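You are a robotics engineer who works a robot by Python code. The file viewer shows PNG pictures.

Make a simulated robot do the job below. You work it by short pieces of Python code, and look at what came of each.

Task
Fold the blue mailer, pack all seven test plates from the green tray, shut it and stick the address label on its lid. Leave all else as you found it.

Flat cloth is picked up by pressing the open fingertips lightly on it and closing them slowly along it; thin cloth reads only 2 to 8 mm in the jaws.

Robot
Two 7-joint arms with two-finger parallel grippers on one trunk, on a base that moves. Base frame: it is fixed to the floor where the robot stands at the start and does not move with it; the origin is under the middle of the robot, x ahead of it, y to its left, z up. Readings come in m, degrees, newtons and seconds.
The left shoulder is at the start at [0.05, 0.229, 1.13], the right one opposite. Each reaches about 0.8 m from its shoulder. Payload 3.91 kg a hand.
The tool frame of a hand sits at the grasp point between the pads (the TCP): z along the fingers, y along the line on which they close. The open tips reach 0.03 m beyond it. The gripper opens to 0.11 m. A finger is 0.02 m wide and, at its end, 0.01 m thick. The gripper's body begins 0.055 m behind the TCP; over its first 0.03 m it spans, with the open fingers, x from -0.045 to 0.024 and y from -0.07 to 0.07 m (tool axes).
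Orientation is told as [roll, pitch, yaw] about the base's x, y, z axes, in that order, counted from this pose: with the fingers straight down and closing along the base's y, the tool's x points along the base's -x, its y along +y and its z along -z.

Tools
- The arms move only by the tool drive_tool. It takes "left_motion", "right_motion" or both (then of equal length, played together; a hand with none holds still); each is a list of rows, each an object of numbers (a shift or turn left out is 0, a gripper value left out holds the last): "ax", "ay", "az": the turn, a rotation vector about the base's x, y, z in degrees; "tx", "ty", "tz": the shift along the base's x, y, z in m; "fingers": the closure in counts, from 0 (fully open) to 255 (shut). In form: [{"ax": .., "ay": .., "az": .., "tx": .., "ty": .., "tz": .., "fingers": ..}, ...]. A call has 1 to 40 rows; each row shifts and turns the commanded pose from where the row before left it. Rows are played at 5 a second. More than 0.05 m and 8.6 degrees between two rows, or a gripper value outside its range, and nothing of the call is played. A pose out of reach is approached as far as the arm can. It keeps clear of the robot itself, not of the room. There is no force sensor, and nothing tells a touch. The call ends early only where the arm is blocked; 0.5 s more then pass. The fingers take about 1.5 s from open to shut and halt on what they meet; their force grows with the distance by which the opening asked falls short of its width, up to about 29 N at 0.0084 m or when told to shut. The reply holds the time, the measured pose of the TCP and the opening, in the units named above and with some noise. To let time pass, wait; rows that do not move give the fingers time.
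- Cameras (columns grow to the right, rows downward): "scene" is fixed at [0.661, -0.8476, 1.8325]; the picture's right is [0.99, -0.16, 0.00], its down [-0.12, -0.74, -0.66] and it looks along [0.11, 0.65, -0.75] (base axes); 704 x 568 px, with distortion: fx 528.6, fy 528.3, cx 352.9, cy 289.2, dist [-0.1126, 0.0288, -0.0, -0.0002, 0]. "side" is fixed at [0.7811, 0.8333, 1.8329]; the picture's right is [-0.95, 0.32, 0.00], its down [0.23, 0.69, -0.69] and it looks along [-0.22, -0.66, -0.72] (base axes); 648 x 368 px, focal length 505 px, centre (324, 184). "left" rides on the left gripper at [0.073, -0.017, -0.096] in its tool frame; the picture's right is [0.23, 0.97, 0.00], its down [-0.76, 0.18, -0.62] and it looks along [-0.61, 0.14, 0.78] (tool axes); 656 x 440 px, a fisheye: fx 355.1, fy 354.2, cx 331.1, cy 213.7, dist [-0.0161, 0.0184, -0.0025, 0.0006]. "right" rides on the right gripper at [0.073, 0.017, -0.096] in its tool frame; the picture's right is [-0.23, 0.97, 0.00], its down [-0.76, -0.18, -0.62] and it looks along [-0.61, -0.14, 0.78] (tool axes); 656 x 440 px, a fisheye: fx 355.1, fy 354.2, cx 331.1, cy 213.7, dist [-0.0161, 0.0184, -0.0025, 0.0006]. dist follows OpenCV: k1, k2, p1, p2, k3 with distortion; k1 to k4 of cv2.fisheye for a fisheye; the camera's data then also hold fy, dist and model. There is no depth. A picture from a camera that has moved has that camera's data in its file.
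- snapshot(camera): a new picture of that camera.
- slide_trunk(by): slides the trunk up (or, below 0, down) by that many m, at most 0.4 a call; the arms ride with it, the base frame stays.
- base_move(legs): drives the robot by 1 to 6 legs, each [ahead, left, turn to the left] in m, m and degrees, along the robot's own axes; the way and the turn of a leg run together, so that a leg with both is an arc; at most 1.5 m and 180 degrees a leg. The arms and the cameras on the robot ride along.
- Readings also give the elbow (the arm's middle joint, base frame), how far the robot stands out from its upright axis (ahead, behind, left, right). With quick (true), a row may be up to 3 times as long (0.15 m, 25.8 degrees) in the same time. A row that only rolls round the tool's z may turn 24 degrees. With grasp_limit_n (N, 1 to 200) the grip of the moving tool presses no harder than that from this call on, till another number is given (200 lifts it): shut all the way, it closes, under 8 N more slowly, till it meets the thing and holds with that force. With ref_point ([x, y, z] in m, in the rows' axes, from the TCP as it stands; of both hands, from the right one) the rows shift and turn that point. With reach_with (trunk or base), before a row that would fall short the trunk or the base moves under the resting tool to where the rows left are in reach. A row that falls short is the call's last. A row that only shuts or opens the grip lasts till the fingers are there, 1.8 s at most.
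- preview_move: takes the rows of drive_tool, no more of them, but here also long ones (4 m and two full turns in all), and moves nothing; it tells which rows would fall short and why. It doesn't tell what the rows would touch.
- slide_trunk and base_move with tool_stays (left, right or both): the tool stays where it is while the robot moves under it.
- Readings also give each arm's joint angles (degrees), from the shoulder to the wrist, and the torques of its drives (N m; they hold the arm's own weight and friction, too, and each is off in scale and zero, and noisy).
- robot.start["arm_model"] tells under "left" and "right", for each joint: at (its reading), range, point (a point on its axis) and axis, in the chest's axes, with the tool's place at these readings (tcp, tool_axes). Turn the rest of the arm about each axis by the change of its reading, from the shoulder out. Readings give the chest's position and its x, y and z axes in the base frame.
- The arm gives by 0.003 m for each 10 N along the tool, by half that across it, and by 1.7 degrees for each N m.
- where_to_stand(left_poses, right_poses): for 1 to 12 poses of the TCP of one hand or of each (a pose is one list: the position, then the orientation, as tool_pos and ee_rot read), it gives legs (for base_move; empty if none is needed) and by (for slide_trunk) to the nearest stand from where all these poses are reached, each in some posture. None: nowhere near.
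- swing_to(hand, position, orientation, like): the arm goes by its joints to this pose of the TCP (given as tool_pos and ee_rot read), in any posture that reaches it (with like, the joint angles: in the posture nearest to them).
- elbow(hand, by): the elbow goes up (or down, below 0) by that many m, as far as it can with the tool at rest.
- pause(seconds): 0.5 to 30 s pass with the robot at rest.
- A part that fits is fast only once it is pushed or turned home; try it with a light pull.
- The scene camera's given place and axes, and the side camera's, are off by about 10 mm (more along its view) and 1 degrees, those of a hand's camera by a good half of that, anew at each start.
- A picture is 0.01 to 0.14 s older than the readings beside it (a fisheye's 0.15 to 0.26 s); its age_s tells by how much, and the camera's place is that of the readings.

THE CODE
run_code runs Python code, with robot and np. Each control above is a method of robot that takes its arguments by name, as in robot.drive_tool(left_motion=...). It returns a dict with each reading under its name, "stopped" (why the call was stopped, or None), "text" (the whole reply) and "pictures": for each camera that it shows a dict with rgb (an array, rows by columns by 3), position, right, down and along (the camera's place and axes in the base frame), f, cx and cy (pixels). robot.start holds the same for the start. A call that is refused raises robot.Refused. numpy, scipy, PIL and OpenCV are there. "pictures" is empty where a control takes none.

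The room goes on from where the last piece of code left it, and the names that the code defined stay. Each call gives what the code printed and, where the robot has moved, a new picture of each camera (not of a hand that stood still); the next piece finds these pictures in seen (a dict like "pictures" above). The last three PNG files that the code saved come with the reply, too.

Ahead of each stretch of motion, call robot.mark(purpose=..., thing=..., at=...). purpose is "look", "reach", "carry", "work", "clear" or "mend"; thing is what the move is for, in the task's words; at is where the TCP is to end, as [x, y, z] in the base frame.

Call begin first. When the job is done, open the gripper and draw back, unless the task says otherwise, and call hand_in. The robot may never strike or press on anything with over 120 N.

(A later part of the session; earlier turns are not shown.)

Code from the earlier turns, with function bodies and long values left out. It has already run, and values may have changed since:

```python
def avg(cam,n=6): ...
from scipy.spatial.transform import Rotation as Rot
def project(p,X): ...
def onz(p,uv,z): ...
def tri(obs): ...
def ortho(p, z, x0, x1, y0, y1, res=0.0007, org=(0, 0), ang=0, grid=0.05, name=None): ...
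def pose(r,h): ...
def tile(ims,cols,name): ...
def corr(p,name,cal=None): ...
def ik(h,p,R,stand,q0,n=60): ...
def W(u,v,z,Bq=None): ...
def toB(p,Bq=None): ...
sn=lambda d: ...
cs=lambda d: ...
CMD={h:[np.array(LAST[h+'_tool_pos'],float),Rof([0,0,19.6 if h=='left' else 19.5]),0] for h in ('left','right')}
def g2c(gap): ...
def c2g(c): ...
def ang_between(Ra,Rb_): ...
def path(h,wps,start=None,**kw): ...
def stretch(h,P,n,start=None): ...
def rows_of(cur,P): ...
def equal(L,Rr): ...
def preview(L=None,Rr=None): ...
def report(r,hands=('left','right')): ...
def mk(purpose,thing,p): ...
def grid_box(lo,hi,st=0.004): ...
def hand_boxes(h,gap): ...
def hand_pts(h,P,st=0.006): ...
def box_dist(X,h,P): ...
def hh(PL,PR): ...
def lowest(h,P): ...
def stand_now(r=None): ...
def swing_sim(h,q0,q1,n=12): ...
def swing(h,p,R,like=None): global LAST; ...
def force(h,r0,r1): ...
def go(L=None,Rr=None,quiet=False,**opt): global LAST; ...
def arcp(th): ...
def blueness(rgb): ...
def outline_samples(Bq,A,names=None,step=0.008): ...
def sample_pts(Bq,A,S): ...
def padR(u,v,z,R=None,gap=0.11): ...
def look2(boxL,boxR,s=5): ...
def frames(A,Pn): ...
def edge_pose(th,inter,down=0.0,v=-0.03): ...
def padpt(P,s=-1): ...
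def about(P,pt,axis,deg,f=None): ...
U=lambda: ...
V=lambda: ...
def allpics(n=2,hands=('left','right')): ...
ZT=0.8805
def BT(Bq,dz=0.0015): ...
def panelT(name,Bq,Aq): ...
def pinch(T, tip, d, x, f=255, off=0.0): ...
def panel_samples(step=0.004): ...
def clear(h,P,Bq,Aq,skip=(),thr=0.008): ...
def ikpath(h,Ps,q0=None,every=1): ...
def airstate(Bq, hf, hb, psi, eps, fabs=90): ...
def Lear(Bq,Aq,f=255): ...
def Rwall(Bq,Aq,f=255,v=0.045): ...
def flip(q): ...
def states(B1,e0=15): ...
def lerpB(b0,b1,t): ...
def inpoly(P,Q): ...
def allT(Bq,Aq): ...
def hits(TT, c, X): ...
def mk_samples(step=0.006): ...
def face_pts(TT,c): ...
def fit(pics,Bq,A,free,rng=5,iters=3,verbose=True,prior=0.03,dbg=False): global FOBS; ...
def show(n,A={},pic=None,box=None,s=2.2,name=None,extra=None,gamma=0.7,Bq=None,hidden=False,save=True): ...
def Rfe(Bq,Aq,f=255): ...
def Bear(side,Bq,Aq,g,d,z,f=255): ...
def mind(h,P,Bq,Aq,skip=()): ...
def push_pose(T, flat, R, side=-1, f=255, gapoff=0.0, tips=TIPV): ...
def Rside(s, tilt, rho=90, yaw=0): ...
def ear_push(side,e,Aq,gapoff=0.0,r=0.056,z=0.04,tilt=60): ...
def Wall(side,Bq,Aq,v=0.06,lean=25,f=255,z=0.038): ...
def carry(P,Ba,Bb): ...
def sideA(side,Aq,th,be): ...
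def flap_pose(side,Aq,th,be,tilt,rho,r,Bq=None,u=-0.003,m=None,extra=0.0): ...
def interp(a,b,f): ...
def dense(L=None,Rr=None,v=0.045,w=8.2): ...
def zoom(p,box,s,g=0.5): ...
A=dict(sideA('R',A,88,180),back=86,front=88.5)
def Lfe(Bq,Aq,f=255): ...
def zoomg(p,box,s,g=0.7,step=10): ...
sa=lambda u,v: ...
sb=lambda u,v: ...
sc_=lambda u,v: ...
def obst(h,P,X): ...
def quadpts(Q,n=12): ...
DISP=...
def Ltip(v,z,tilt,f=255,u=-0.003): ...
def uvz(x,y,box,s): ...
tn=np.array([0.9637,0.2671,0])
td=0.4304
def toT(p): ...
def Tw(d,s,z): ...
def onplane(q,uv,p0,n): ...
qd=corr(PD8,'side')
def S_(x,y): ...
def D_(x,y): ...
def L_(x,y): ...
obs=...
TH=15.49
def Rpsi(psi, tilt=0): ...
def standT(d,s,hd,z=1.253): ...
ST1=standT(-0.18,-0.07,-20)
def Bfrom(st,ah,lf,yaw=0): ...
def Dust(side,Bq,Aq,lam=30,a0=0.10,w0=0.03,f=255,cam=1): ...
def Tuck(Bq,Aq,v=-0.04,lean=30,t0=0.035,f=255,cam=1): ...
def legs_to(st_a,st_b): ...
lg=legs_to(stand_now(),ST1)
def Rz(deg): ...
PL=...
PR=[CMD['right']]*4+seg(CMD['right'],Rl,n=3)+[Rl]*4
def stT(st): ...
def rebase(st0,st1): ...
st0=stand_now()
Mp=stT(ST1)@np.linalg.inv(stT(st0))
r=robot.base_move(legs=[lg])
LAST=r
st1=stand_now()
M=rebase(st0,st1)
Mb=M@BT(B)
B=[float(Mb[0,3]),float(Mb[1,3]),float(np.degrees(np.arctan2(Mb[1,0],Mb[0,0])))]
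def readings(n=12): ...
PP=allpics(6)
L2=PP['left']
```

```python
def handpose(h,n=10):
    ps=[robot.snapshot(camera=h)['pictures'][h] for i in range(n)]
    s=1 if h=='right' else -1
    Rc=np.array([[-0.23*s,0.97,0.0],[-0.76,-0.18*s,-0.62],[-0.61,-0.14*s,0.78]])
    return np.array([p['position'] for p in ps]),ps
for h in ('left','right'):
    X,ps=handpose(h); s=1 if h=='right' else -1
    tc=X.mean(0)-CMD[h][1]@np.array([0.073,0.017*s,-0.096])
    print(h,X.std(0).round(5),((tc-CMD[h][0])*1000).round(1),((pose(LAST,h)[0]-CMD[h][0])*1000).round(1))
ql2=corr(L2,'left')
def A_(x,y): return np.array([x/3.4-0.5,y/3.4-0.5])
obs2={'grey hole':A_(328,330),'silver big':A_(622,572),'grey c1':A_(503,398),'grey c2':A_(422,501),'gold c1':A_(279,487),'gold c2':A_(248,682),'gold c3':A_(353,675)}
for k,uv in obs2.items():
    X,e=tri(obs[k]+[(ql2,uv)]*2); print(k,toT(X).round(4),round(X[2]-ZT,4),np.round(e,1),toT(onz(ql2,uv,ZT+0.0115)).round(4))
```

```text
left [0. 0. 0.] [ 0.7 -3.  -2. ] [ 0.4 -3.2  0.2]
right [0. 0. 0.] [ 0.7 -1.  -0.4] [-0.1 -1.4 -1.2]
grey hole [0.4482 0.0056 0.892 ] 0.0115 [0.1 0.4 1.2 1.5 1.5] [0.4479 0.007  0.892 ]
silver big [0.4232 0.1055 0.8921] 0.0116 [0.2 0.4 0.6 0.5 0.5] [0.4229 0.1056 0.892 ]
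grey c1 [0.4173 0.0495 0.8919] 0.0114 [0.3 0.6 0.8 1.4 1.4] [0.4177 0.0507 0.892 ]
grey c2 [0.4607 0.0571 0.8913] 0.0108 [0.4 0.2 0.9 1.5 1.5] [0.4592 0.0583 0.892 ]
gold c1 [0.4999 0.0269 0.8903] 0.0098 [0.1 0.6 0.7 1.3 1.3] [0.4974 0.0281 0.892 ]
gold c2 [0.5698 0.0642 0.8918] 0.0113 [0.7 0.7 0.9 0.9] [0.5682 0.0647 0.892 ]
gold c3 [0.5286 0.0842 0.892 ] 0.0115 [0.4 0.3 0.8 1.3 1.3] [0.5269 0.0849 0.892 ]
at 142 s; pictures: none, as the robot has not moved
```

```python
CMD['left'][0]=CMD['left'][0]+np.array([0.0005,-0.0028,0.0]); CMD['right'][0]=CMD['right'][0]+np.array([0.0003,-0.0014,-0.0005])
B=[B[0]+0.0003,B[1]-0.0014,B[2]]
X,e=tri([(qd,D_(1001,976)),(ql2,A_(882,207))]); print('knot',toT(X).round(4),round(X[2]-ZT,4),e)
X,e=tri([(qd,D_(957,1024)),(ql2,A_(828,287))]); print('plank c',toT(X).round(4),round(X[2]-ZT,4),e)
X,e=tri([(qd,D_(1062,966)),(ql2,A_(977,198))]); print('plank c',toT(X).round(4),round(X[2]-ZT,4),e)
for k in ('grey hole','silver big','gold c1','gold c3','grey c1','grey c2'):
    o=[x for x in obs[k] if x[0] is qd]+[(ql2,obs2[k])]; X,e=tri(o); print(k,round(X[2]-ZT,4))
X,e=tri([(qd,D_(710,853)),(ql2,A_(428,62))]); print('rim',toT(X).round(4),round(X[2]-ZT,4),e)
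zoom(L2,(40,60,160,210),8,0.6).save('a.png')
```

```text
knot [0.3158 0.0653 0.8814] 0.0009 [0.12883486913154057, 0.36406230691874286]
plank c [0.337  0.0741 0.8824] 0.0019 [0.5209642269138265, 1.404394695105784]
plank c [0.2966 0.0742 0.8823] 0.0018 [0.1721833744725275, 0.4971456831117637]
grey hole 0.0117
silver big 0.0107
gold c1 0.0098
gold c3 0.0108
grey c1 0.0134
grey c2 0.011
rim [ 0.3786 -0.0246  0.8952] 0.0147 [0.48754557267597365, 1.321138334962589]
at 142 s; pictures: a.png
```

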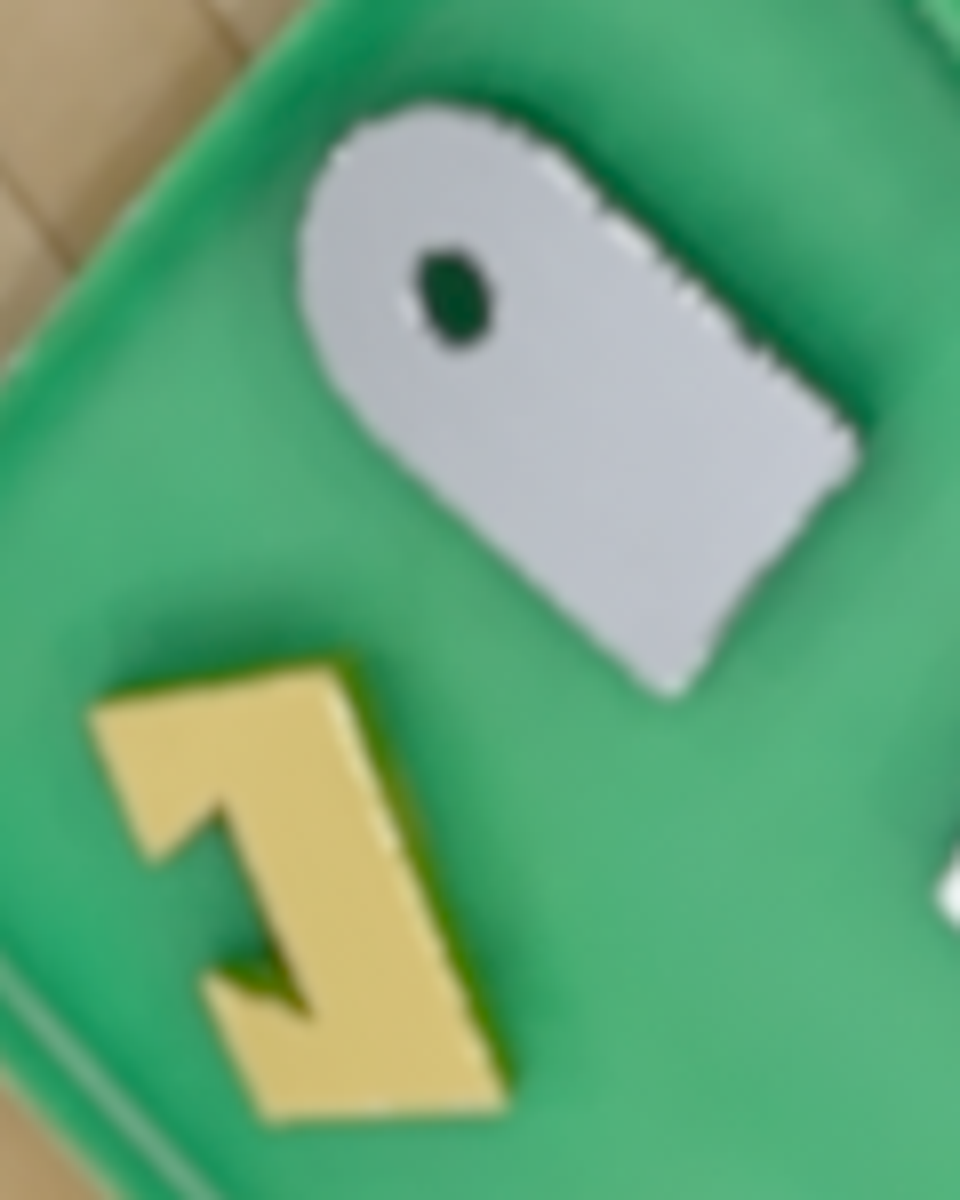

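```python
def flow(h,wps,v=0.046,w=8.2,start=None,a=0.022,endslow=0.012):
    """wps: (p,R,f,blend radius); smooth path with rounded corners and eased ends"""
    cur=start or CMD[h]; Pp=[cur[0]]+[np.array(x[0],float) for x in wps]; n=len(Pp)
    Rs=[cur[1]]; Fs=[cur[2]]
    for x in wps: Rs.append(x[1] if x[1] is not None else Rs[-1]); Fs.append(x[2] if x[2] is not None else Fs[-1])
    Ls=[max(1e-6,np.linalg.norm(Pp[i+1]-Pp[i])) for i in range(n-1)]
    def at(t):
        i=min(int(t),n-2); return interp([Pp[i],Rs[i],Fs[i]],[Pp[i+1],Rs[i+1],Fs[i+1]],t-i)
    S=[[Pp[0],Rs[0],Fs[0]]]; t0=0.0
    for i in range(1,n):
        rb=wps[i-1][3] if len(wps[i-1])>3 and i<n-1 else 0
        if rb>0:
            fa=min(rb/Ls[i-1],i-t0,0.999); fb=min(rb/Ls[i],0.5 if i<n-2 else 0.95)
            S+=[at(t) for t in np.linspace(t0,i-fa,25)[1:]]
            Pa,Pc,Pb=at(i-fa),at(i),at(i+fb)
            for s in np.linspace(0,1,25)[1:]: S.append(interp(interp(Pa,Pc,s),interp(Pc,Pb,s),s))
            t0=i+fb
        else:
            S+=[at(t) for t in np.linspace(t0,i,25)[1:]]; t0=float(i)
    ds=np.array([max(np.linalg.norm(S[i+1][0]-S[i][0]),ang_between(S[i][1],S[i+1][1])*v/w,1e-9) for i in range(len(S)-1)]); cs_=np.r_[0,np.cumsum(ds)]; mid=(cs_[1:]+cs_[:-1])/2
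    sp=np.minimum(v,np.minimum(np.sqrt(0.012**2+2*a*mid),np.sqrt((endslow*0.5)**2+2*a*0.5*(cs_[-1]-mid))))
    T=np.r_[0,np.cumsum(ds/sp)]; m=max(1,int(np.ceil(T[-1]))); out=[]
    for tt in np.arange(1,m+1)*T[-1]/m:
        x=np.interp(tt,T,np.arange(len(S))); i=min(int(x),len(S)-2); out.append(interp(S[i],S[i+1],x-i))
    return out
PLT={'grey':(0.444,0.023,189.5,0.045,0),'gold':(0.5345,0.0455,244,0.064,10),'silver':(0.419,0.1235,286,0.069,0),'orange':(0.537,0.178,260,0.040,10),'hex':(0.443,0.295,180,0.047,0),'black':(0.439,0.216,239,0.068,0),'stepped':(0.527,0.247,286.5,0.046,10)}
ZG=0.0052
def grasp_pose(k):
    d,s,psi,w,tl=PLT[k]; R=Rpsi(psi,tl); tip=Tw(d,s,ZT+ZG+0.009*sn(tl))
    return [tip-R[:,2]*0.03,R,g2c(w+0.016)]
def place_pose(k,u,v,dz,yaw=180):
    d,s,psi,w,tl=PLT[k]; R=Rpsi(B[2]-TH+yaw,tl); tip=W(u,v,ZG+0.009*sn(tl)+dz)
    return [tip-R[:,2]*0.03,R,g2c(w-0.009)]
PLACE={'grey':(-0.004,0.0,0),'gold':(-0.002,-0.066,0),'silver':(-0.004,0.066,0),'orange':(-0.004,0.0,0.0065),'hex':(-0.004,0.064,0.0065),'black':(-0.004,-0.066,0.0065),'stepped':(-0.004,0.0,0.013)}
A.update(front=87,back=86)
for k in PLT:
    G=grasp_pose(k); q,e,pts=ik('left',G[0],G[1],stand_now(),[80,30,-90,60,-90,80,0],n=100)
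    Pl=place_pose(k,*PLACE[k]); q2,e2,pts2=ik('left',Pl[0],Pl[1],stand_now(),[80,30,-90,100,-90,80,0],n=100)
    print(k,q.round(0),round(e,4),np.linalg.norm(pts[1]-pts[5]).round(3),clear('left',G,B,A,thr=0.03),'|',q2.round(0),toB(pts2[3]).round(2),clear('left',[Pl[0],Pl[1],G[2]],B,A,thr=0.008))
```

```text
grey [ 75.  38. -91.  61. -95.  75. -39.] 0.0 0.546 ['table/f+:5'] | [  78.   18. -102.   98. -104.   76.   -6.] [-0.06  0.29  0.3 ] ['base/f+:2', 'base/f-:2', 'table/f+:5']
gold [ 74.  29. -86.  33. -94.  66.  -5.] 0.0 0.596 ['table/f+:5'] | [  74.   13.  -98.   93. -105.   69.   -7.] [-0.06  0.26  0.28] ['base/f+:2', 'base/f-:2', 'table/f+:5']
silver [ 71.  54. -88.  72. -97.  74.  52.] 0.0 0.516 ['table/f+:5'] | [  76.   30. -101.  105. -107.   76.  -11.] [-0.08  0.35  0.3 ] ['base/f+:2', 'base/f-:2', 'ridL/motor:8', 'inL/motor:8', 'table/f+:5']
orange [ 73.  39. -84.  31. -92.  66.  -2.] 0.0 0.599 ['table/f+:5'] | [  73.   25.  -97.  103. -106.   70.  -10.] [-0.07  0.33  0.29] []
hex [ 68.  60. -84.  49. -90.  73. -84.] 0.0 0.571 ['table/f+:5'] | [  77.   30. -101.  105. -106.   77.  -11.] [-0.08  0.35  0.31] []
black [ 70.  58. -85.  61. -93.  74. -11.] 0.0 0.546 ['table/f+:5'] | [  79.    6. -102.   88. -101.   76.   -4.] [-0.05  0.22  0.31] []
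stepped [ 72.  44. -85.  30. -94.  66.  21.] 0.0 0.599 ['table/f+:5'] | [  74.   26.  -97.  103. -105.   71.  -10.] [-0.07  0.33  0.29] []
at 142 s; pictures: none, as the robot has not moved
```

```python
PLT['silver']=(0.419,0.1235,106,0.069,0); PLT['stepped']=(0.527,0.247,106.5,0.046,-10)
def grasp_pose(k):
    d,s,psi,w,tl=PLT[k]; R=Rpsi(psi,tl); tip=Tw(d,s,ZT+ZG+0.009*abs(sn(tl)))
    return [tip-R[:,2]*0.03,R,g2c(w+0.016)]
def place_pose(k,u,v,dz,yaw=180):
    d,s,psi,w,tl=PLT[k]; R=Rpsi(B[2]-TH+yaw,tl); tip=W(u,v,ZG+0.009*abs(sn(tl))+dz)
    return [tip-R[:,2]*0.03,R,g2c(w-0.009)]
UP=np.array([0,0,1.])
def atz(p,z): return np.array([p[0],p[1],ZT+z])
def slerp(Ra,Rb_,t): return Rot.from_rotvec(Rot.from_matrix(Rb_@Ra.T).as_rotvec()*t).as_matrix()@Ra
def carry_path(k,start=None):
    G=grasp_pose(k); Pl=place_pose(k,*PLACE[k]); f=Pl[2]; st=start or [G[0],G[1],f]
    return flow('left',[(G[0]+UP*0.055,G[1],f,0.035),(W(-0.006,0.29,0.145),slerp(G[1],Pl[1],0.93),f,0.07),(atz(Pl[0],0.145),Pl[1],f,0.035),(Pl[0],Pl[1],f)],start=st)
def reach_path(k,start=None):
    st=start or CMD['left']; G=grasp_pose(k)
    return flow('left',[(atz(st[0],0.14),st[1],st[2],0.035),(W(-0.006,0.29,0.14),slerp(st[1],G[1],0.07),None,0.07),(G[0]+UP*0.055,G[1],G[2],0.03),(G[0],G[1],G[2])],start=st)
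order=['grey','gold','silver','orange','hex','black','stepped']
prev=None
for k in order:
    if prev:
        Pp=place_pose(prev,*PLACE[prev]); Pp[2]=g2c(PLT[prev][3]+0.012); Q=reach_path(k,Pp)
        print(' reach',k,len(Q),sorted(set(sum([[x for x in clear('left',p,B,A,thr=0.008) if not x.startswith(('table','base'))] for p in Q],[]))),min([obst('left',p,DISP) for p in Q],key=lambda x:x[1] if isinstance(x,tuple) else x))
    Q=carry_path(k)
    print('carry',k,len(Q),sorted(set(sum([[x for x in clear('left',[p[0],p[1],g2c(PLT[k][3])],B,A,thr=0.008) if not x.startswith(('table','base'))] for p in Q],[]))),min([obst('left',p,DISP) for p in Q],key=lambda x:x[1] if isinstance(x,tuple) else x))
    prev=k
for p in carry_path('gold'): print(toB(p[0]+p[1][:,2]*0.03).round(3))
```

```text
carry grey 15 [] ('f+', 0.089)
 reach gold 20 [] ('f+', 0.085)
carry gold 21 [] ('f+', 0.092)
 reach silver 19 [] ('f+', 0.053)
carry silver 16 ['inL/motor:8', 'ridL/motor:8'] ('f+', 0.061)
 reach orange 21 [] ('f+', 0.067)
carry orange 22 [] ('f+', 0.08)
 reach hex 18 [] ('f+', 0.044)
carry hex 16 [] ('f+', 0.052)
 reach black 18 [] ('f+', 0.051)
carry black 21 [] ('f+', 0.055)
 reach stepped 20 [] ('f+', 0.05)
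carry stepped 18 [] ('f+', 0.066)
[0.252 0.331 0.03 ]
[0.234 0.328 0.063]
[0.206 0.322 0.071]
[0.178 0.317 0.077]
[0.15  0.312 0.083]
[0.122 0.307 0.089]
[0.094 0.302 0.095]
[0.066 0.297 0.101]
[0.038 0.289 0.106]
[0.011 0.269 0.112]
[-0.004  0.226  0.115]
[-0.004  0.18   0.115]
[-0.004  0.134  0.115]
[-0.004  0.088  0.115]
[-0.003  0.042  0.115]
[-0.003 -0.004  0.115]
[-0.002 -0.049  0.112]
[-0.002 -0.066  0.075]
[-0.002 -0.066  0.041]
[-0.002 -0.066  0.019]
[-0.002 -0.066  0.007]
at 142 s; pictures: none, as the robot has not moved
```

```python
Rc=CMD['right']; dn=[Rc[0]-UP*0.0045,Rc[1],255]; zt=Rc[1][:,2]; fo_=g2c(0.03)
Rpark=Rside(-1,45,0)
PR=[interp(Rc,dn,0.6),dn,[dn[0],dn[1],g2c(0.012)],[dn[0],dn[1],g2c(0.026)]]
PR+=flow('right',[(dn[0]-zt*0.075,Rc[1],fo_,0.03),(W(-0.05,-0.30,0.20),Rpark,g2c(0.035))],start=PR[-1])
G=grasp_pose('grey')
PL=flow('left',[(G[0]+UP*0.06,G[1],G[2],0.035),(G[0],G[1],G[2])],v=0.035)
print(len(PL),len(PR))
for p in PR: print(toB(p[0]).round(3),clear('right',p,B,A,skip=('front',)))
print([clear('left',p,B,A,thr=0.03) for p in PL])
n=max(len(PL),len(PR)); PL=stretch('left',PL,n) if len(PL)<n else PL; PR=PR+[PR[-1]]*(n-len(PR))
preview(PL,PR)
```

```text
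10 13
[-0.081 -0.073  0.068] []
[-0.081 -0.073  0.067] []
[-0.081 -0.073  0.067] []
[-0.081 -0.073  0.067] []
[-0.082 -0.081  0.085] []
[-0.082 -0.098  0.118] []
[-0.079 -0.13   0.143] []
[-0.072 -0.169  0.156] []
[-0.065 -0.209  0.169] []
[-0.059 -0.244  0.181] []
[-0.055 -0.271  0.19 ] []
[-0.052 -0.29   0.196] []
[-0.05 -0.3   0.2 ] []
[[], [], ['duL/cam:29'], ['duL/cam:18'], [], [], [], [], ['table/f+:15'], ['table/f+:5']]
preview 13 rows: every row is in reach
at 142 s; pictures: scene, side
```

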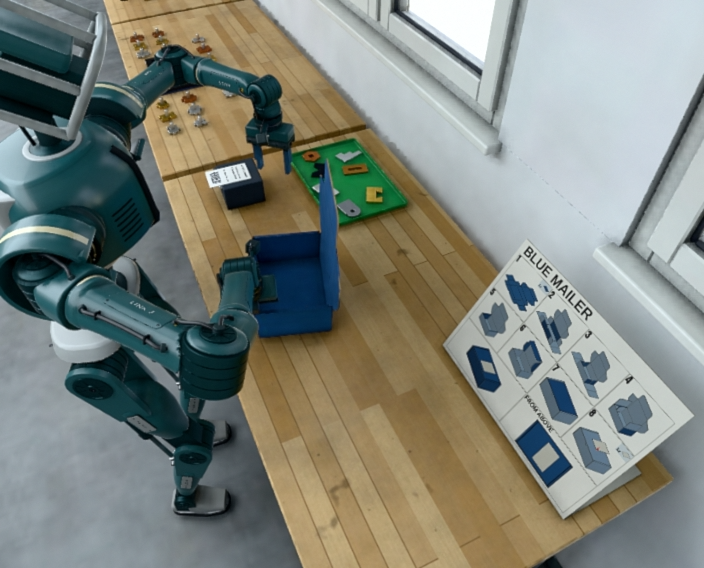

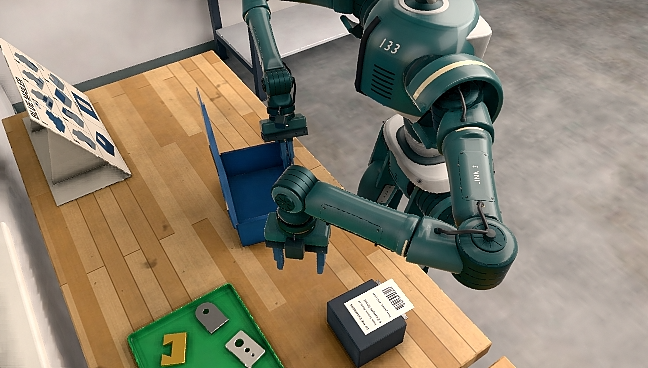

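```python
def carry_path(k,start=None):
    G=grasp_pose(k); Pl=place_pose(k,*PLACE[k]); f=Pl[2]; st=start or [G[0],G[1],f]
    off=V()*0.025 if k=='grey' else 0*UP
    return flow('left',[(G[0]+UP*0.055+off,G[1],f,0.035),(W(-0.008,0.32,0.145),slerp(G[1],Pl[1],0.93),f,0.08),(atz(Pl[0],0.145),Pl[1],f,0.035),(Pl[0],Pl[1],f)],start=st)
def reach_path(k,start=None):
    st=start or CMD['left']; G=grasp_pose(k)
    return flow('left',[(atz(st[0],0.14),st[1],st[2],0.035),(W(-0.008,0.32,0.14),slerp(st[1],G[1],0.07),None,0.08),(G[0]+UP*0.055,G[1],G[2],0.03),(G[0],G[1],G[2])],start=st)
def minclear(Q,h='left',thr=0.03,gap=None):
    out={}
    for p in Q:
        for x in clear(h,[p[0],p[1],p[2] if gap is None else g2c(gap)],B,A,thr=thr):
            k,v=x.split(':'); k=k.split('/')[0]
            if k not in out or int(v)<out[k][0]: out[k]=(int(v),x.split('/')[1].split(':')[0])
    return out
for k in ('grey','gold','silver'): print(k,minclear(carry_path(k),gap=PLT[k][3]))
PL=flow('left',[(W(0.085,0.325,0.135),slerp(CMD['left'][1],G[1],0.5),None,0.04),(G[0]+UP*0.045,G[1],G[2],0.03),(G[0],G[1],G[2])],v=0.035)
print(len(PL),minclear(PL))
PL=stretch('left',PL,len(PR))
mk('reach','grey test plate',G[0])
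r=go(*dense(PL,PR))
```

```text
grey {'table': (5, 'f+'), 'duL': (27, 'body'), 'lid': (18, 'body'), 'tuck': (28, 'body'), 'base': (2, 'f+'), 'front': (12, 'body'), 'back': (19, 'body')}
gold {'table': (5, 'f+'), 'duL': (26, 'body'), 'lid': (16, 'body'), 'tuck': (26, 'body'), 'base': (2, 'f+'), 'front': (11, 'body'), 'back': (16, 'body')}
silver {'table': (5, 'f+'), 'duL': (24, 'body'), 'lid': (18, 'body'), 'tuck': (28, 'body'), 'base': (2, 'f+'), 'front': (12, 'body'), 'back': (19, 'body'), 'feL': (14, 'motor'), 'beL': (17, 'motor'), 'outL': (12, 'motor'), 'ridL': (8, 'motor'), 'inL': (8, 'motor')}
9 {'table': (5, 'f+')}
t 145.2
 left  tcpB [0.1715 0.284  0.0334] err(mm) [-0.3  0.5 -1.8] rot [-0.1  0.3  0.2] gap 0.0608 q [68, 37, -79, 60, -104, 80, -41] tq [14.93, 3.75, 6.16, 2.18, 0.02, 0.07, 0.03]
 right tcpB [-0.0513 -0.2991  0.2006] err(mm) [-1.3  0.9  0.6] rot [ 0.   0.1 -0. ] gap 0.0341 q [99, 87, -108, 116, -50, 65, -75] tq [7.17, -2.02, 5.89, -0.09, 0.55, -0.08, 0.02]
at 145 s; pictures: scene, right, left, side
```

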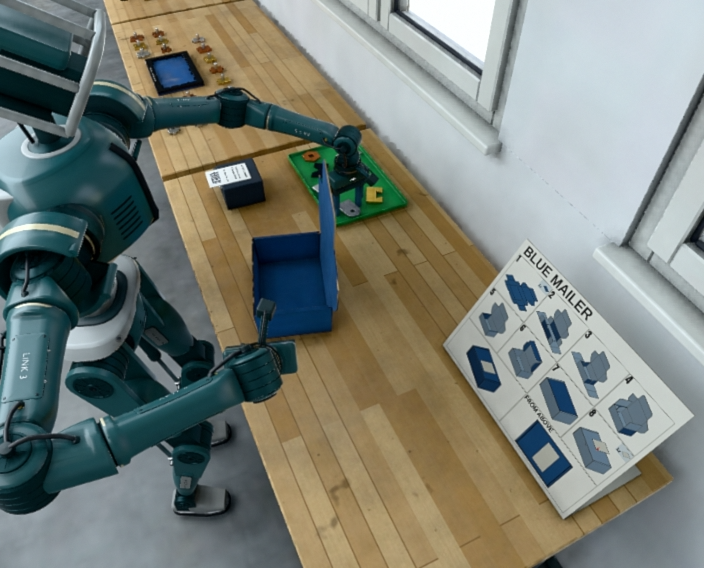

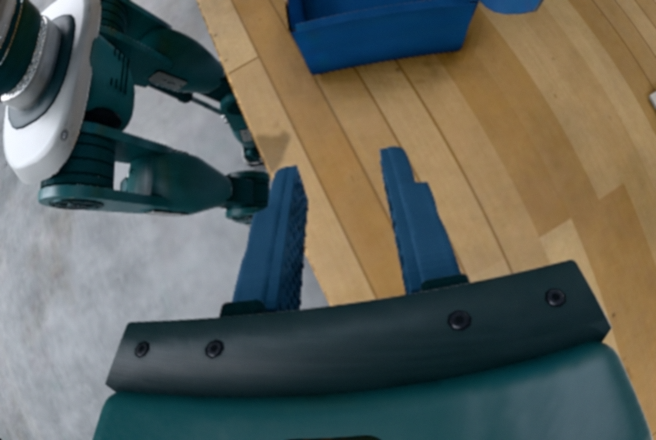

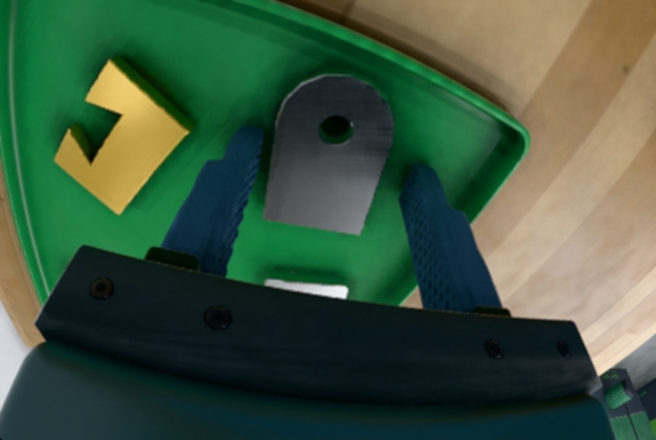

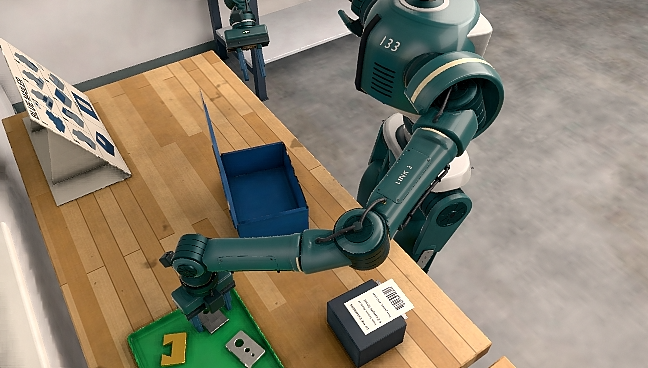

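```python
PP=allpics(4); L3=PP['left']
zoomg(L3,(40,40,420,250),3.2,0.6).save('a.png')
A.update(outL=89,outR=89,ridL=90,ridR=90,inL=90,inR=90)
Bf,Af=fit({k:PP[k] for k in ('scene','side','right')},B,A,['x','y','th','front','back','outL','outR'])
print(B)
tile([show('scene',Af,pic=PP['scene'],Bq=Bf,box=(230,150,360,350),s=4,save=False),show('side',Af,pic=PP['side'],Bq=Bf,box=(185,80,325,260),s=4.4,save=False)],2,'b.png')
```

```text
fit [0.6574, -0.027, -1.5684] {'front': 87.4, 'back': 86.5, 'feR': 90.0, 'beL': 90.0, 'beR': 90.0, 'outR': 90.5, 'ridR': 90.0, 'inR': 90.0, 'feL': 90.0, 'outL': 87.6, 'ridL': 90.0, 'inL': 90.0} n {'scene': 361, 'side': 264, 'right': 171} med 0.79 sd {'x': 0.3, 'y': 0.2, 'th': 0.2, 'front': 0.2, 'back': 0.1, 'outL': 0.4, 'outR': 0.4}
[0.6581510894795335, -0.023674931723847645, -1.3365382359711138]
at 145 s; pictures: a.png, b.png
```

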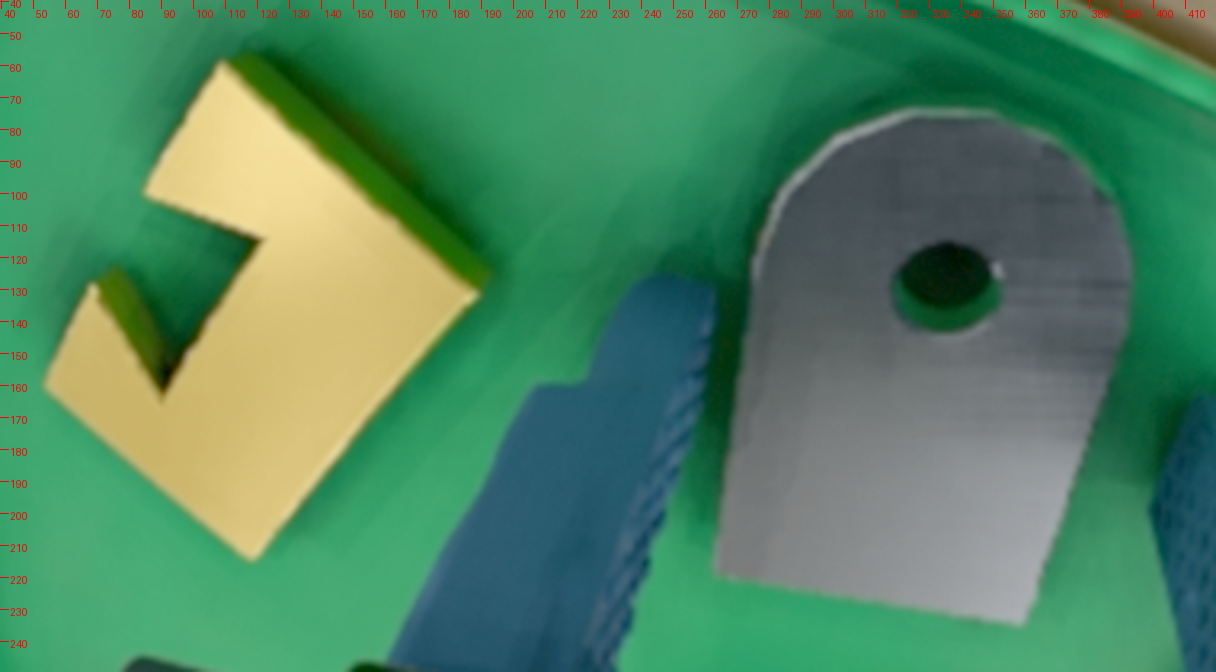

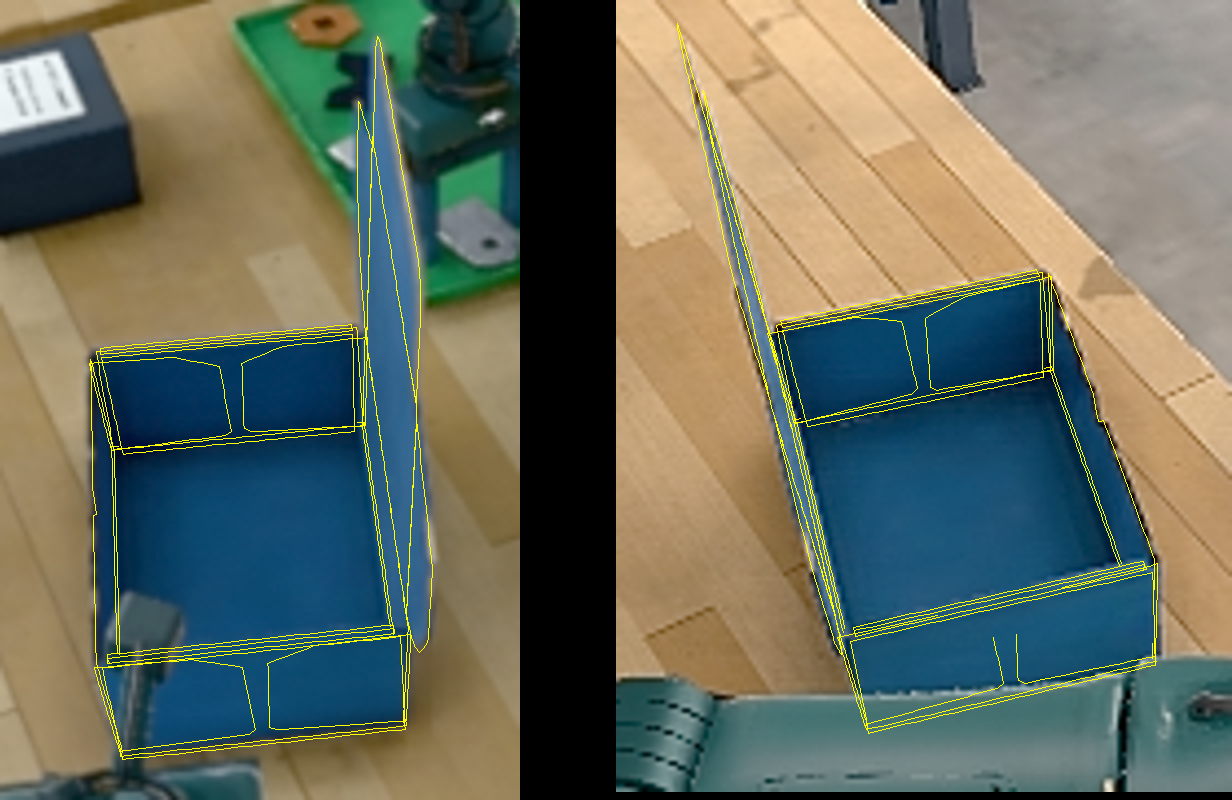

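```python
ql3=corr(L3,'left')
def Z_(x,y): return np.array([40+x/3.2-0.5,40+y/3.2-0.5])
for top,bot,o in [((478,295),(493,270),[(qd,D_(445,1154)),(ql2,obs2['gold c1'])]),((221,60),(252,51),[(qd,D_(303,1168)),(ql2,A_(174,506))])]:
    X,e=tri(o+[(ql3,Z_(*top))]*2); 
    zs=np.linspace(0,0.012,121); er=[np.linalg.norm(project(ql3,X-UP*z)[0]-project(ql3,X)[0]-(Z_(*bot)-Z_(*top))) for z in zs]
    print(toT(X).round(4),round(X[2]-ZT,4),np.round(e,1),'thick',zs[np.argmin(er)],min(er))
B=[0.6578,-0.0255,-1.45]; A.update(front=87.4,back=86.5)
def grip(k):
    G=CMD['left']; f=g2c(PLT[k][3]-0.009)
    mk('carry',k+' test plate',place_pose(k,*PLACE[k])[0])
    r=go([[G[0],G[1],f]],None,quiet=True); print('gap',r['left_finger_gap'],'t',r['time_s']); return r
r=grip('grey'); report(r,('left',))
```

```text
[0.5006 0.0274 0.8907] 0.0102 [0.6 1.5 1.3 1.3] thick 0.0066 0.9595025254378419
[0.5397 0.0073 0.8915] 0.011 [0.9 1.2 0.8 0.8] thick 0.006500000000000001 2.0204109794133776
gap 0.0432 t 146.1
 left  tcpB [0.1726 0.2855 0.0345] err(mm) [ 1.1 -0.2 -0.7] rot [-0.1  0.3  0.2] gap 0.0432 q [68, 37, -79, 60, -104, 80, -41] tq [14.9, 3.41, 6.14, 1.79, 0.1, 0.2, 0.01]
at 146 s; pictures: scene, left, side
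```

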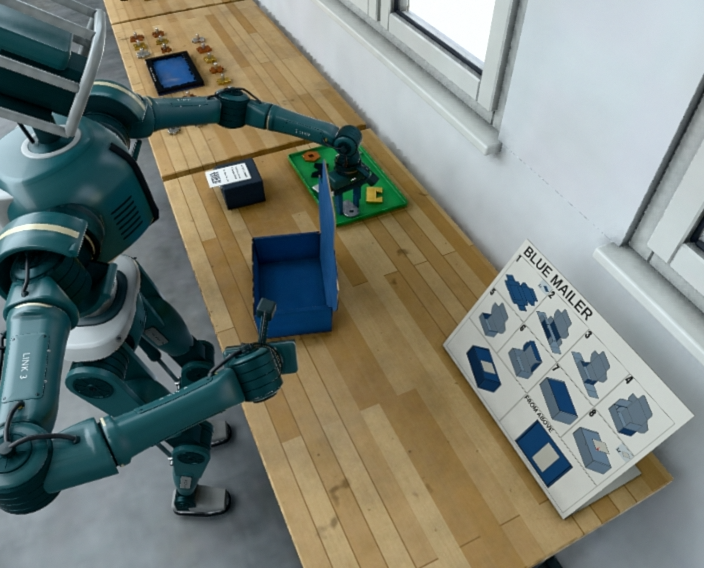

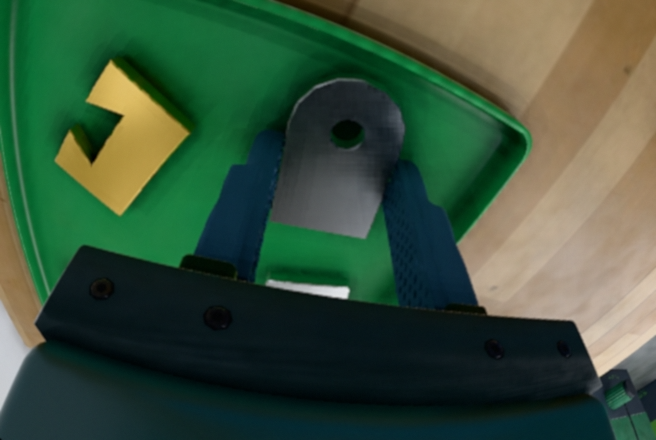

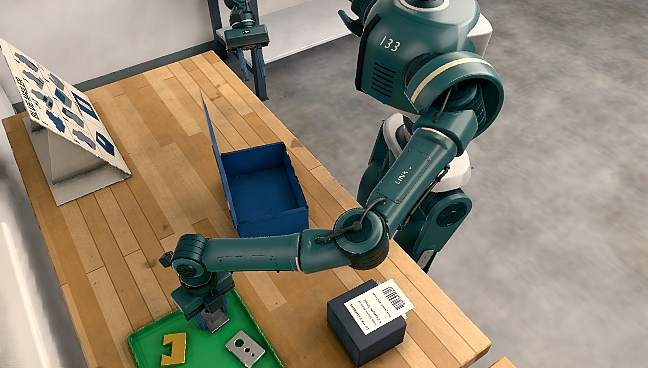

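```python
def put(k):
    Q=carry_path(k,CMD['left']); r=go(*dense(Q,None),quiet=True); report(r,('left',)); return r
r=put('grey')
```

```text
left  tcpB [-0.0029 -0.0014  0.0344] err(mm) [ 1.1 -1.4 -0.8] rot [0.1 0.1 0.2] gap 0.0432 q [66, 18, -88, 97, -113, 87, -10] tq [12.76, 0.84, 7.13, 3.29, -0.03, 0.04, 0.0]
at 150 s; pictures: scene, left, side
```

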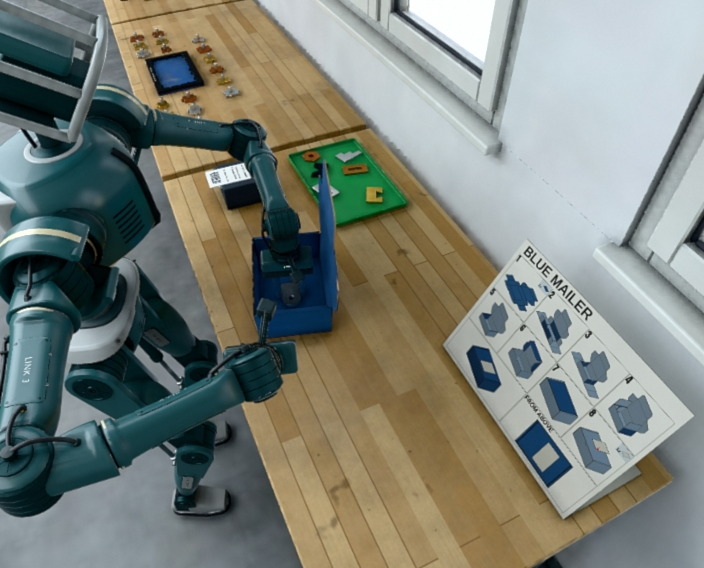

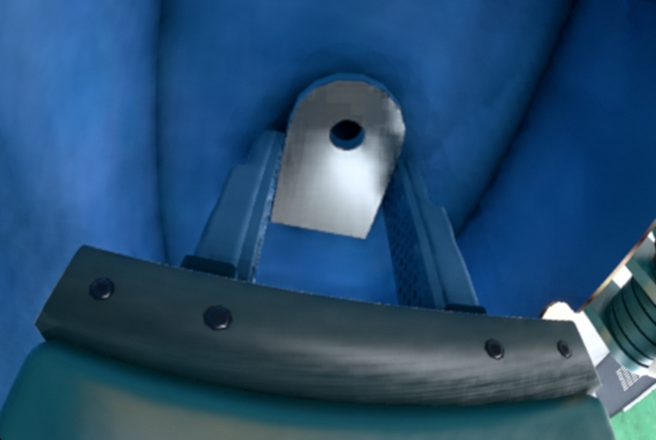

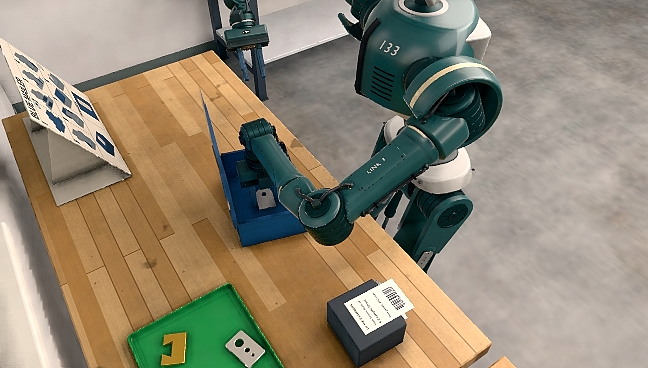

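```python
qn=corr(seen['left'],'left'); ph,Rh_=pose(LAST,'left')
X=onz(qn,np.array([346.5,133.0]),ZT+0.0098)[0]; print('held hole in tool frame',((X-ph)@Rh_).round(4))
X=onz(ql3,Z_(946,287),ZT+0.0105)[0]; print('hole in tray',toT(X).round(4))
for nm,uv in [('g1',(478,295)),('g2',(221,60)),('g3',(44,385)),('g4',(254,563))]: print(nm,toT(onz(ql3,Z_(*uv),ZT+0.0105)).round(4))
```

```text
held hole in tool frame [0.0174 0.0004 0.0246]
hole in tray [0.45   0.0066 0.891 ]
g1 [0.501  0.0274 0.891 ]
g2 [0.5397 0.0077 0.891 ]
g3 [0.5679 0.064  0.891 ]
g4 [0.5294 0.0838 0.891 ]
at 150 s; pictures: none, as the robot has not moved
```

```python
def release(k):
    G=CMD['left']; mk('clear',k+' test plate',G[0])
    r=go([[G[0],G[1],g2c(PLT[k][3]+0.011)]],None,quiet=True); print('open',r['left_finger_gap'],'t',r['time_s']); return r
def reach(k):
    Q=reach_path(k); mk('reach',k+' test plate',Q[-1][0]); r=go(*dense(Q,None),quiet=True); report(r,('left',)); return r
PLT['gold']=(0.5345,0.0457,243.5,0.063,10)
release('grey'); r=reach('gold')
```

```text
open 0.0566 t 150.6
 left  tcpB [0.2471 0.3326 0.036 ] err(mm) [ 0.7 -2.  -0.3] rot [-0.1  0.2 -0.1] gap 0.0788 q [71, 28, -74, 33, -103, 70, -6] tq [16.17, 3.54, 4.02, 2.18, -0.05, -0.13, 0.05]
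at 155 s; pictures: scene, left, side
```

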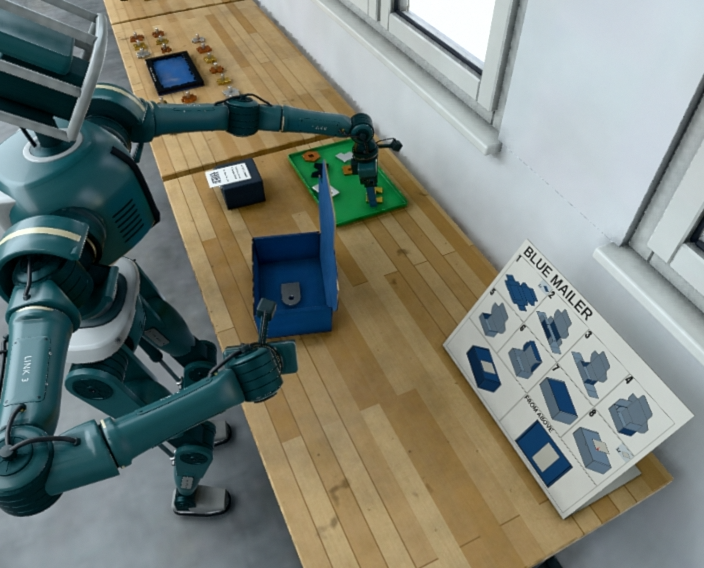

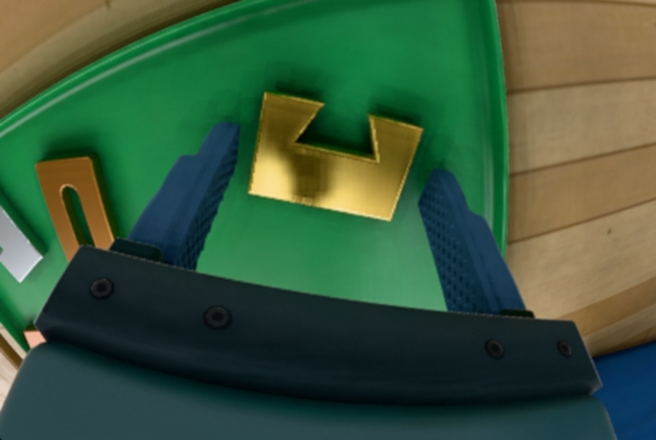

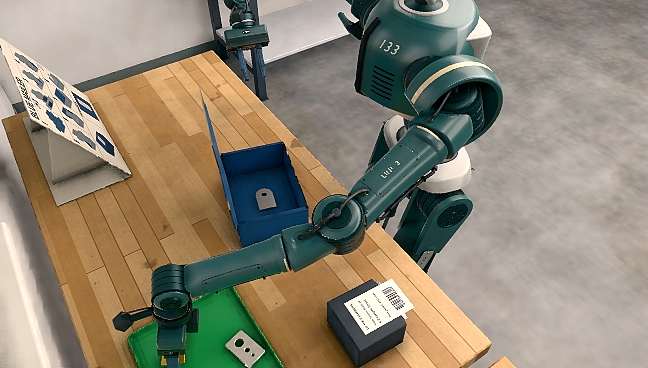

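```python
L4=avg('left',3); ql4=corr(L4,'left')
org=(tn*td)[:2]
ortho(ql4,ZT+0.0105,0.46,0.62,0.0,0.30,res=0.0003,org=org,ang=15.49,grid=0.02,name='a.png')
r=grip('gold')
assert abs(r['left_finger_gap']-PLT['gold'][3])<0.005
r=put('gold')
```

```text
gap 0.0632 t 155.9
 left  tcpB [-0.0008 -0.0618  0.0369] err(mm) [ 1.2 -1.1  0.6] rot [ 0.   0.3 -0.2] gap 0.0633 q [64, 13, -86, 93, -113, 79, -11] tq [12.62, 0.48, 7.23, 3.5, 0.07, -0.16, -0.02]
at 161 s; pictures: scene, left, side, a.png
```

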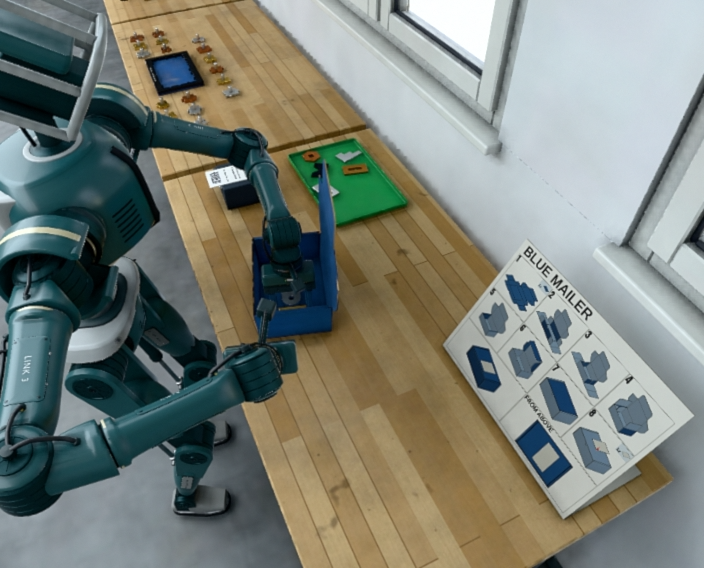

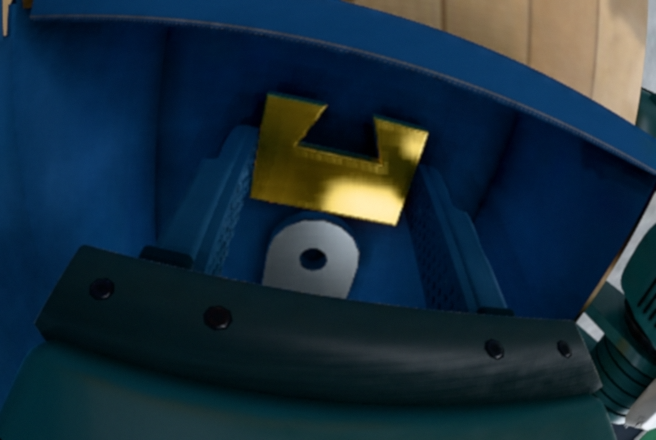

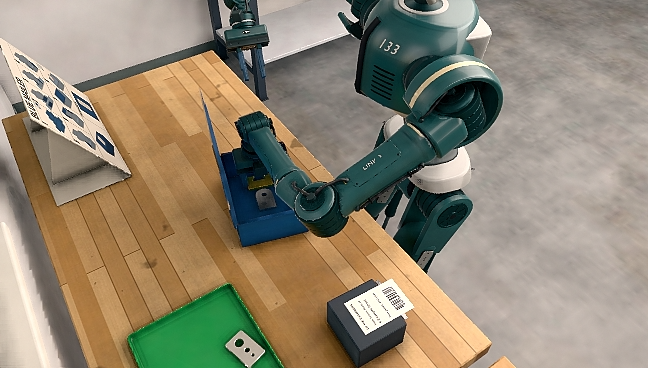

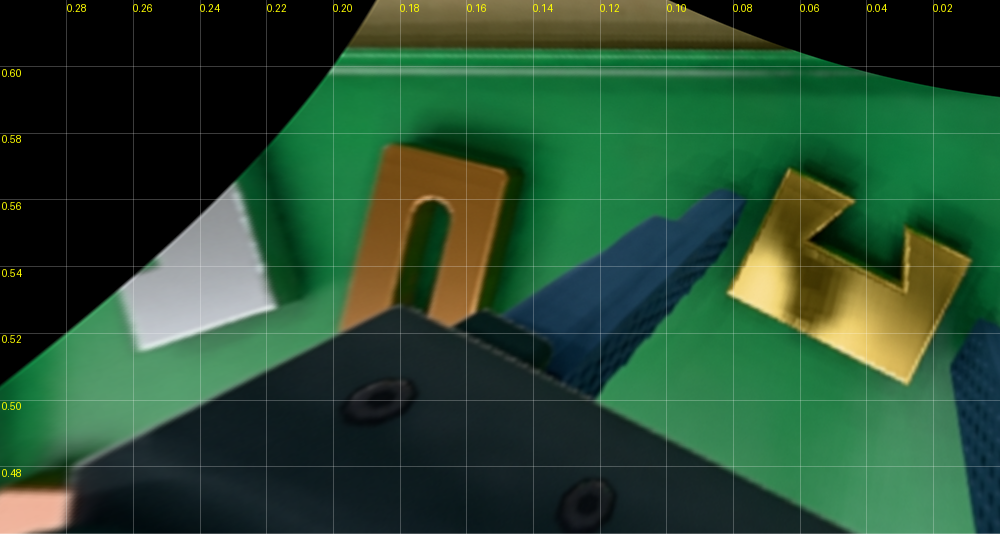

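```python
PLT['orange']=(0.538,0.178,257.5,0.039,10); PLT['stepped']=(0.5285,0.2475,106.7,0.045,-10); PLT['silver']=(0.4195,0.1243,106,0.069,0)
release('gold'); r=reach('silver')
```

```text
open 0.0744 t 161.5
 left  tcpB [0.118  0.3745 0.034 ] err(mm) [-0.6 -0.9 -1.2] rot [ 0.1  0.2 -0.1] gap 0.0855 q [66, 54, -78, 72, -101, 78, -128] tq [12.54, 4.73, 6.65, 1.84, -0.02, 0.1, 0.06]
at 166 s; pictures: scene, left, side
```

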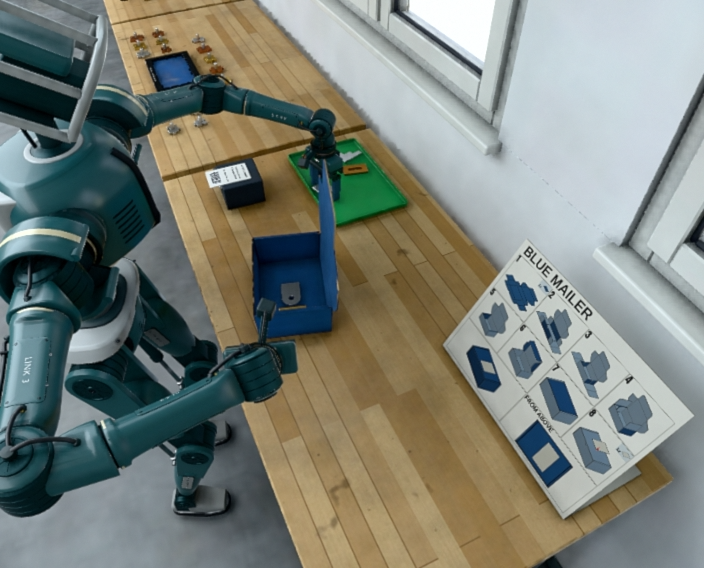

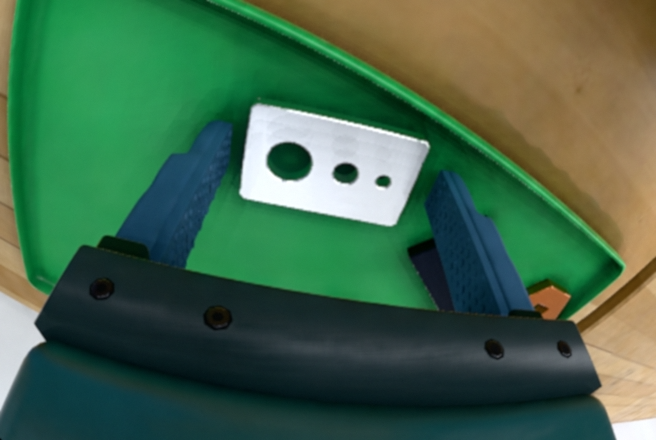

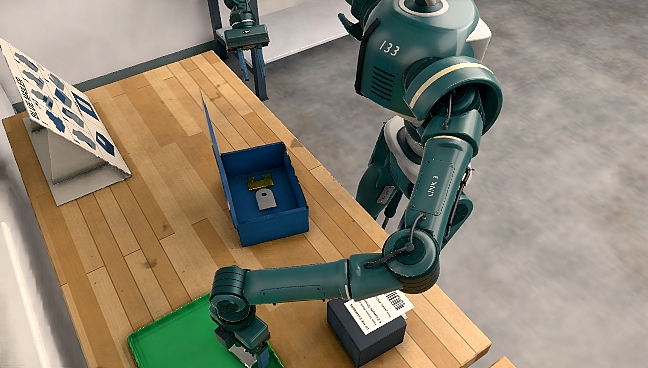

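```python
r=grip('silver')
assert abs(r['left_finger_gap']-PLT['silver'][3])<0.005
PLACE['silver']=(-0.004,0.064,0)
r=put('silver')
```

```text
gap 0.0695 t 166.7
 left  tcpB [-0.0059  0.0632  0.0332] err(mm) [-1.9 -0.8 -2. ] rot [ 0.   0.5 -0.3] gap 0.0695 q [62, 30, -84, 105, -115, 88, -16] tq [12.03, 1.99, 7.02, 2.96, 0.04, 0.03, -0.02]
at 171 s; pictures: scene, left, side
```

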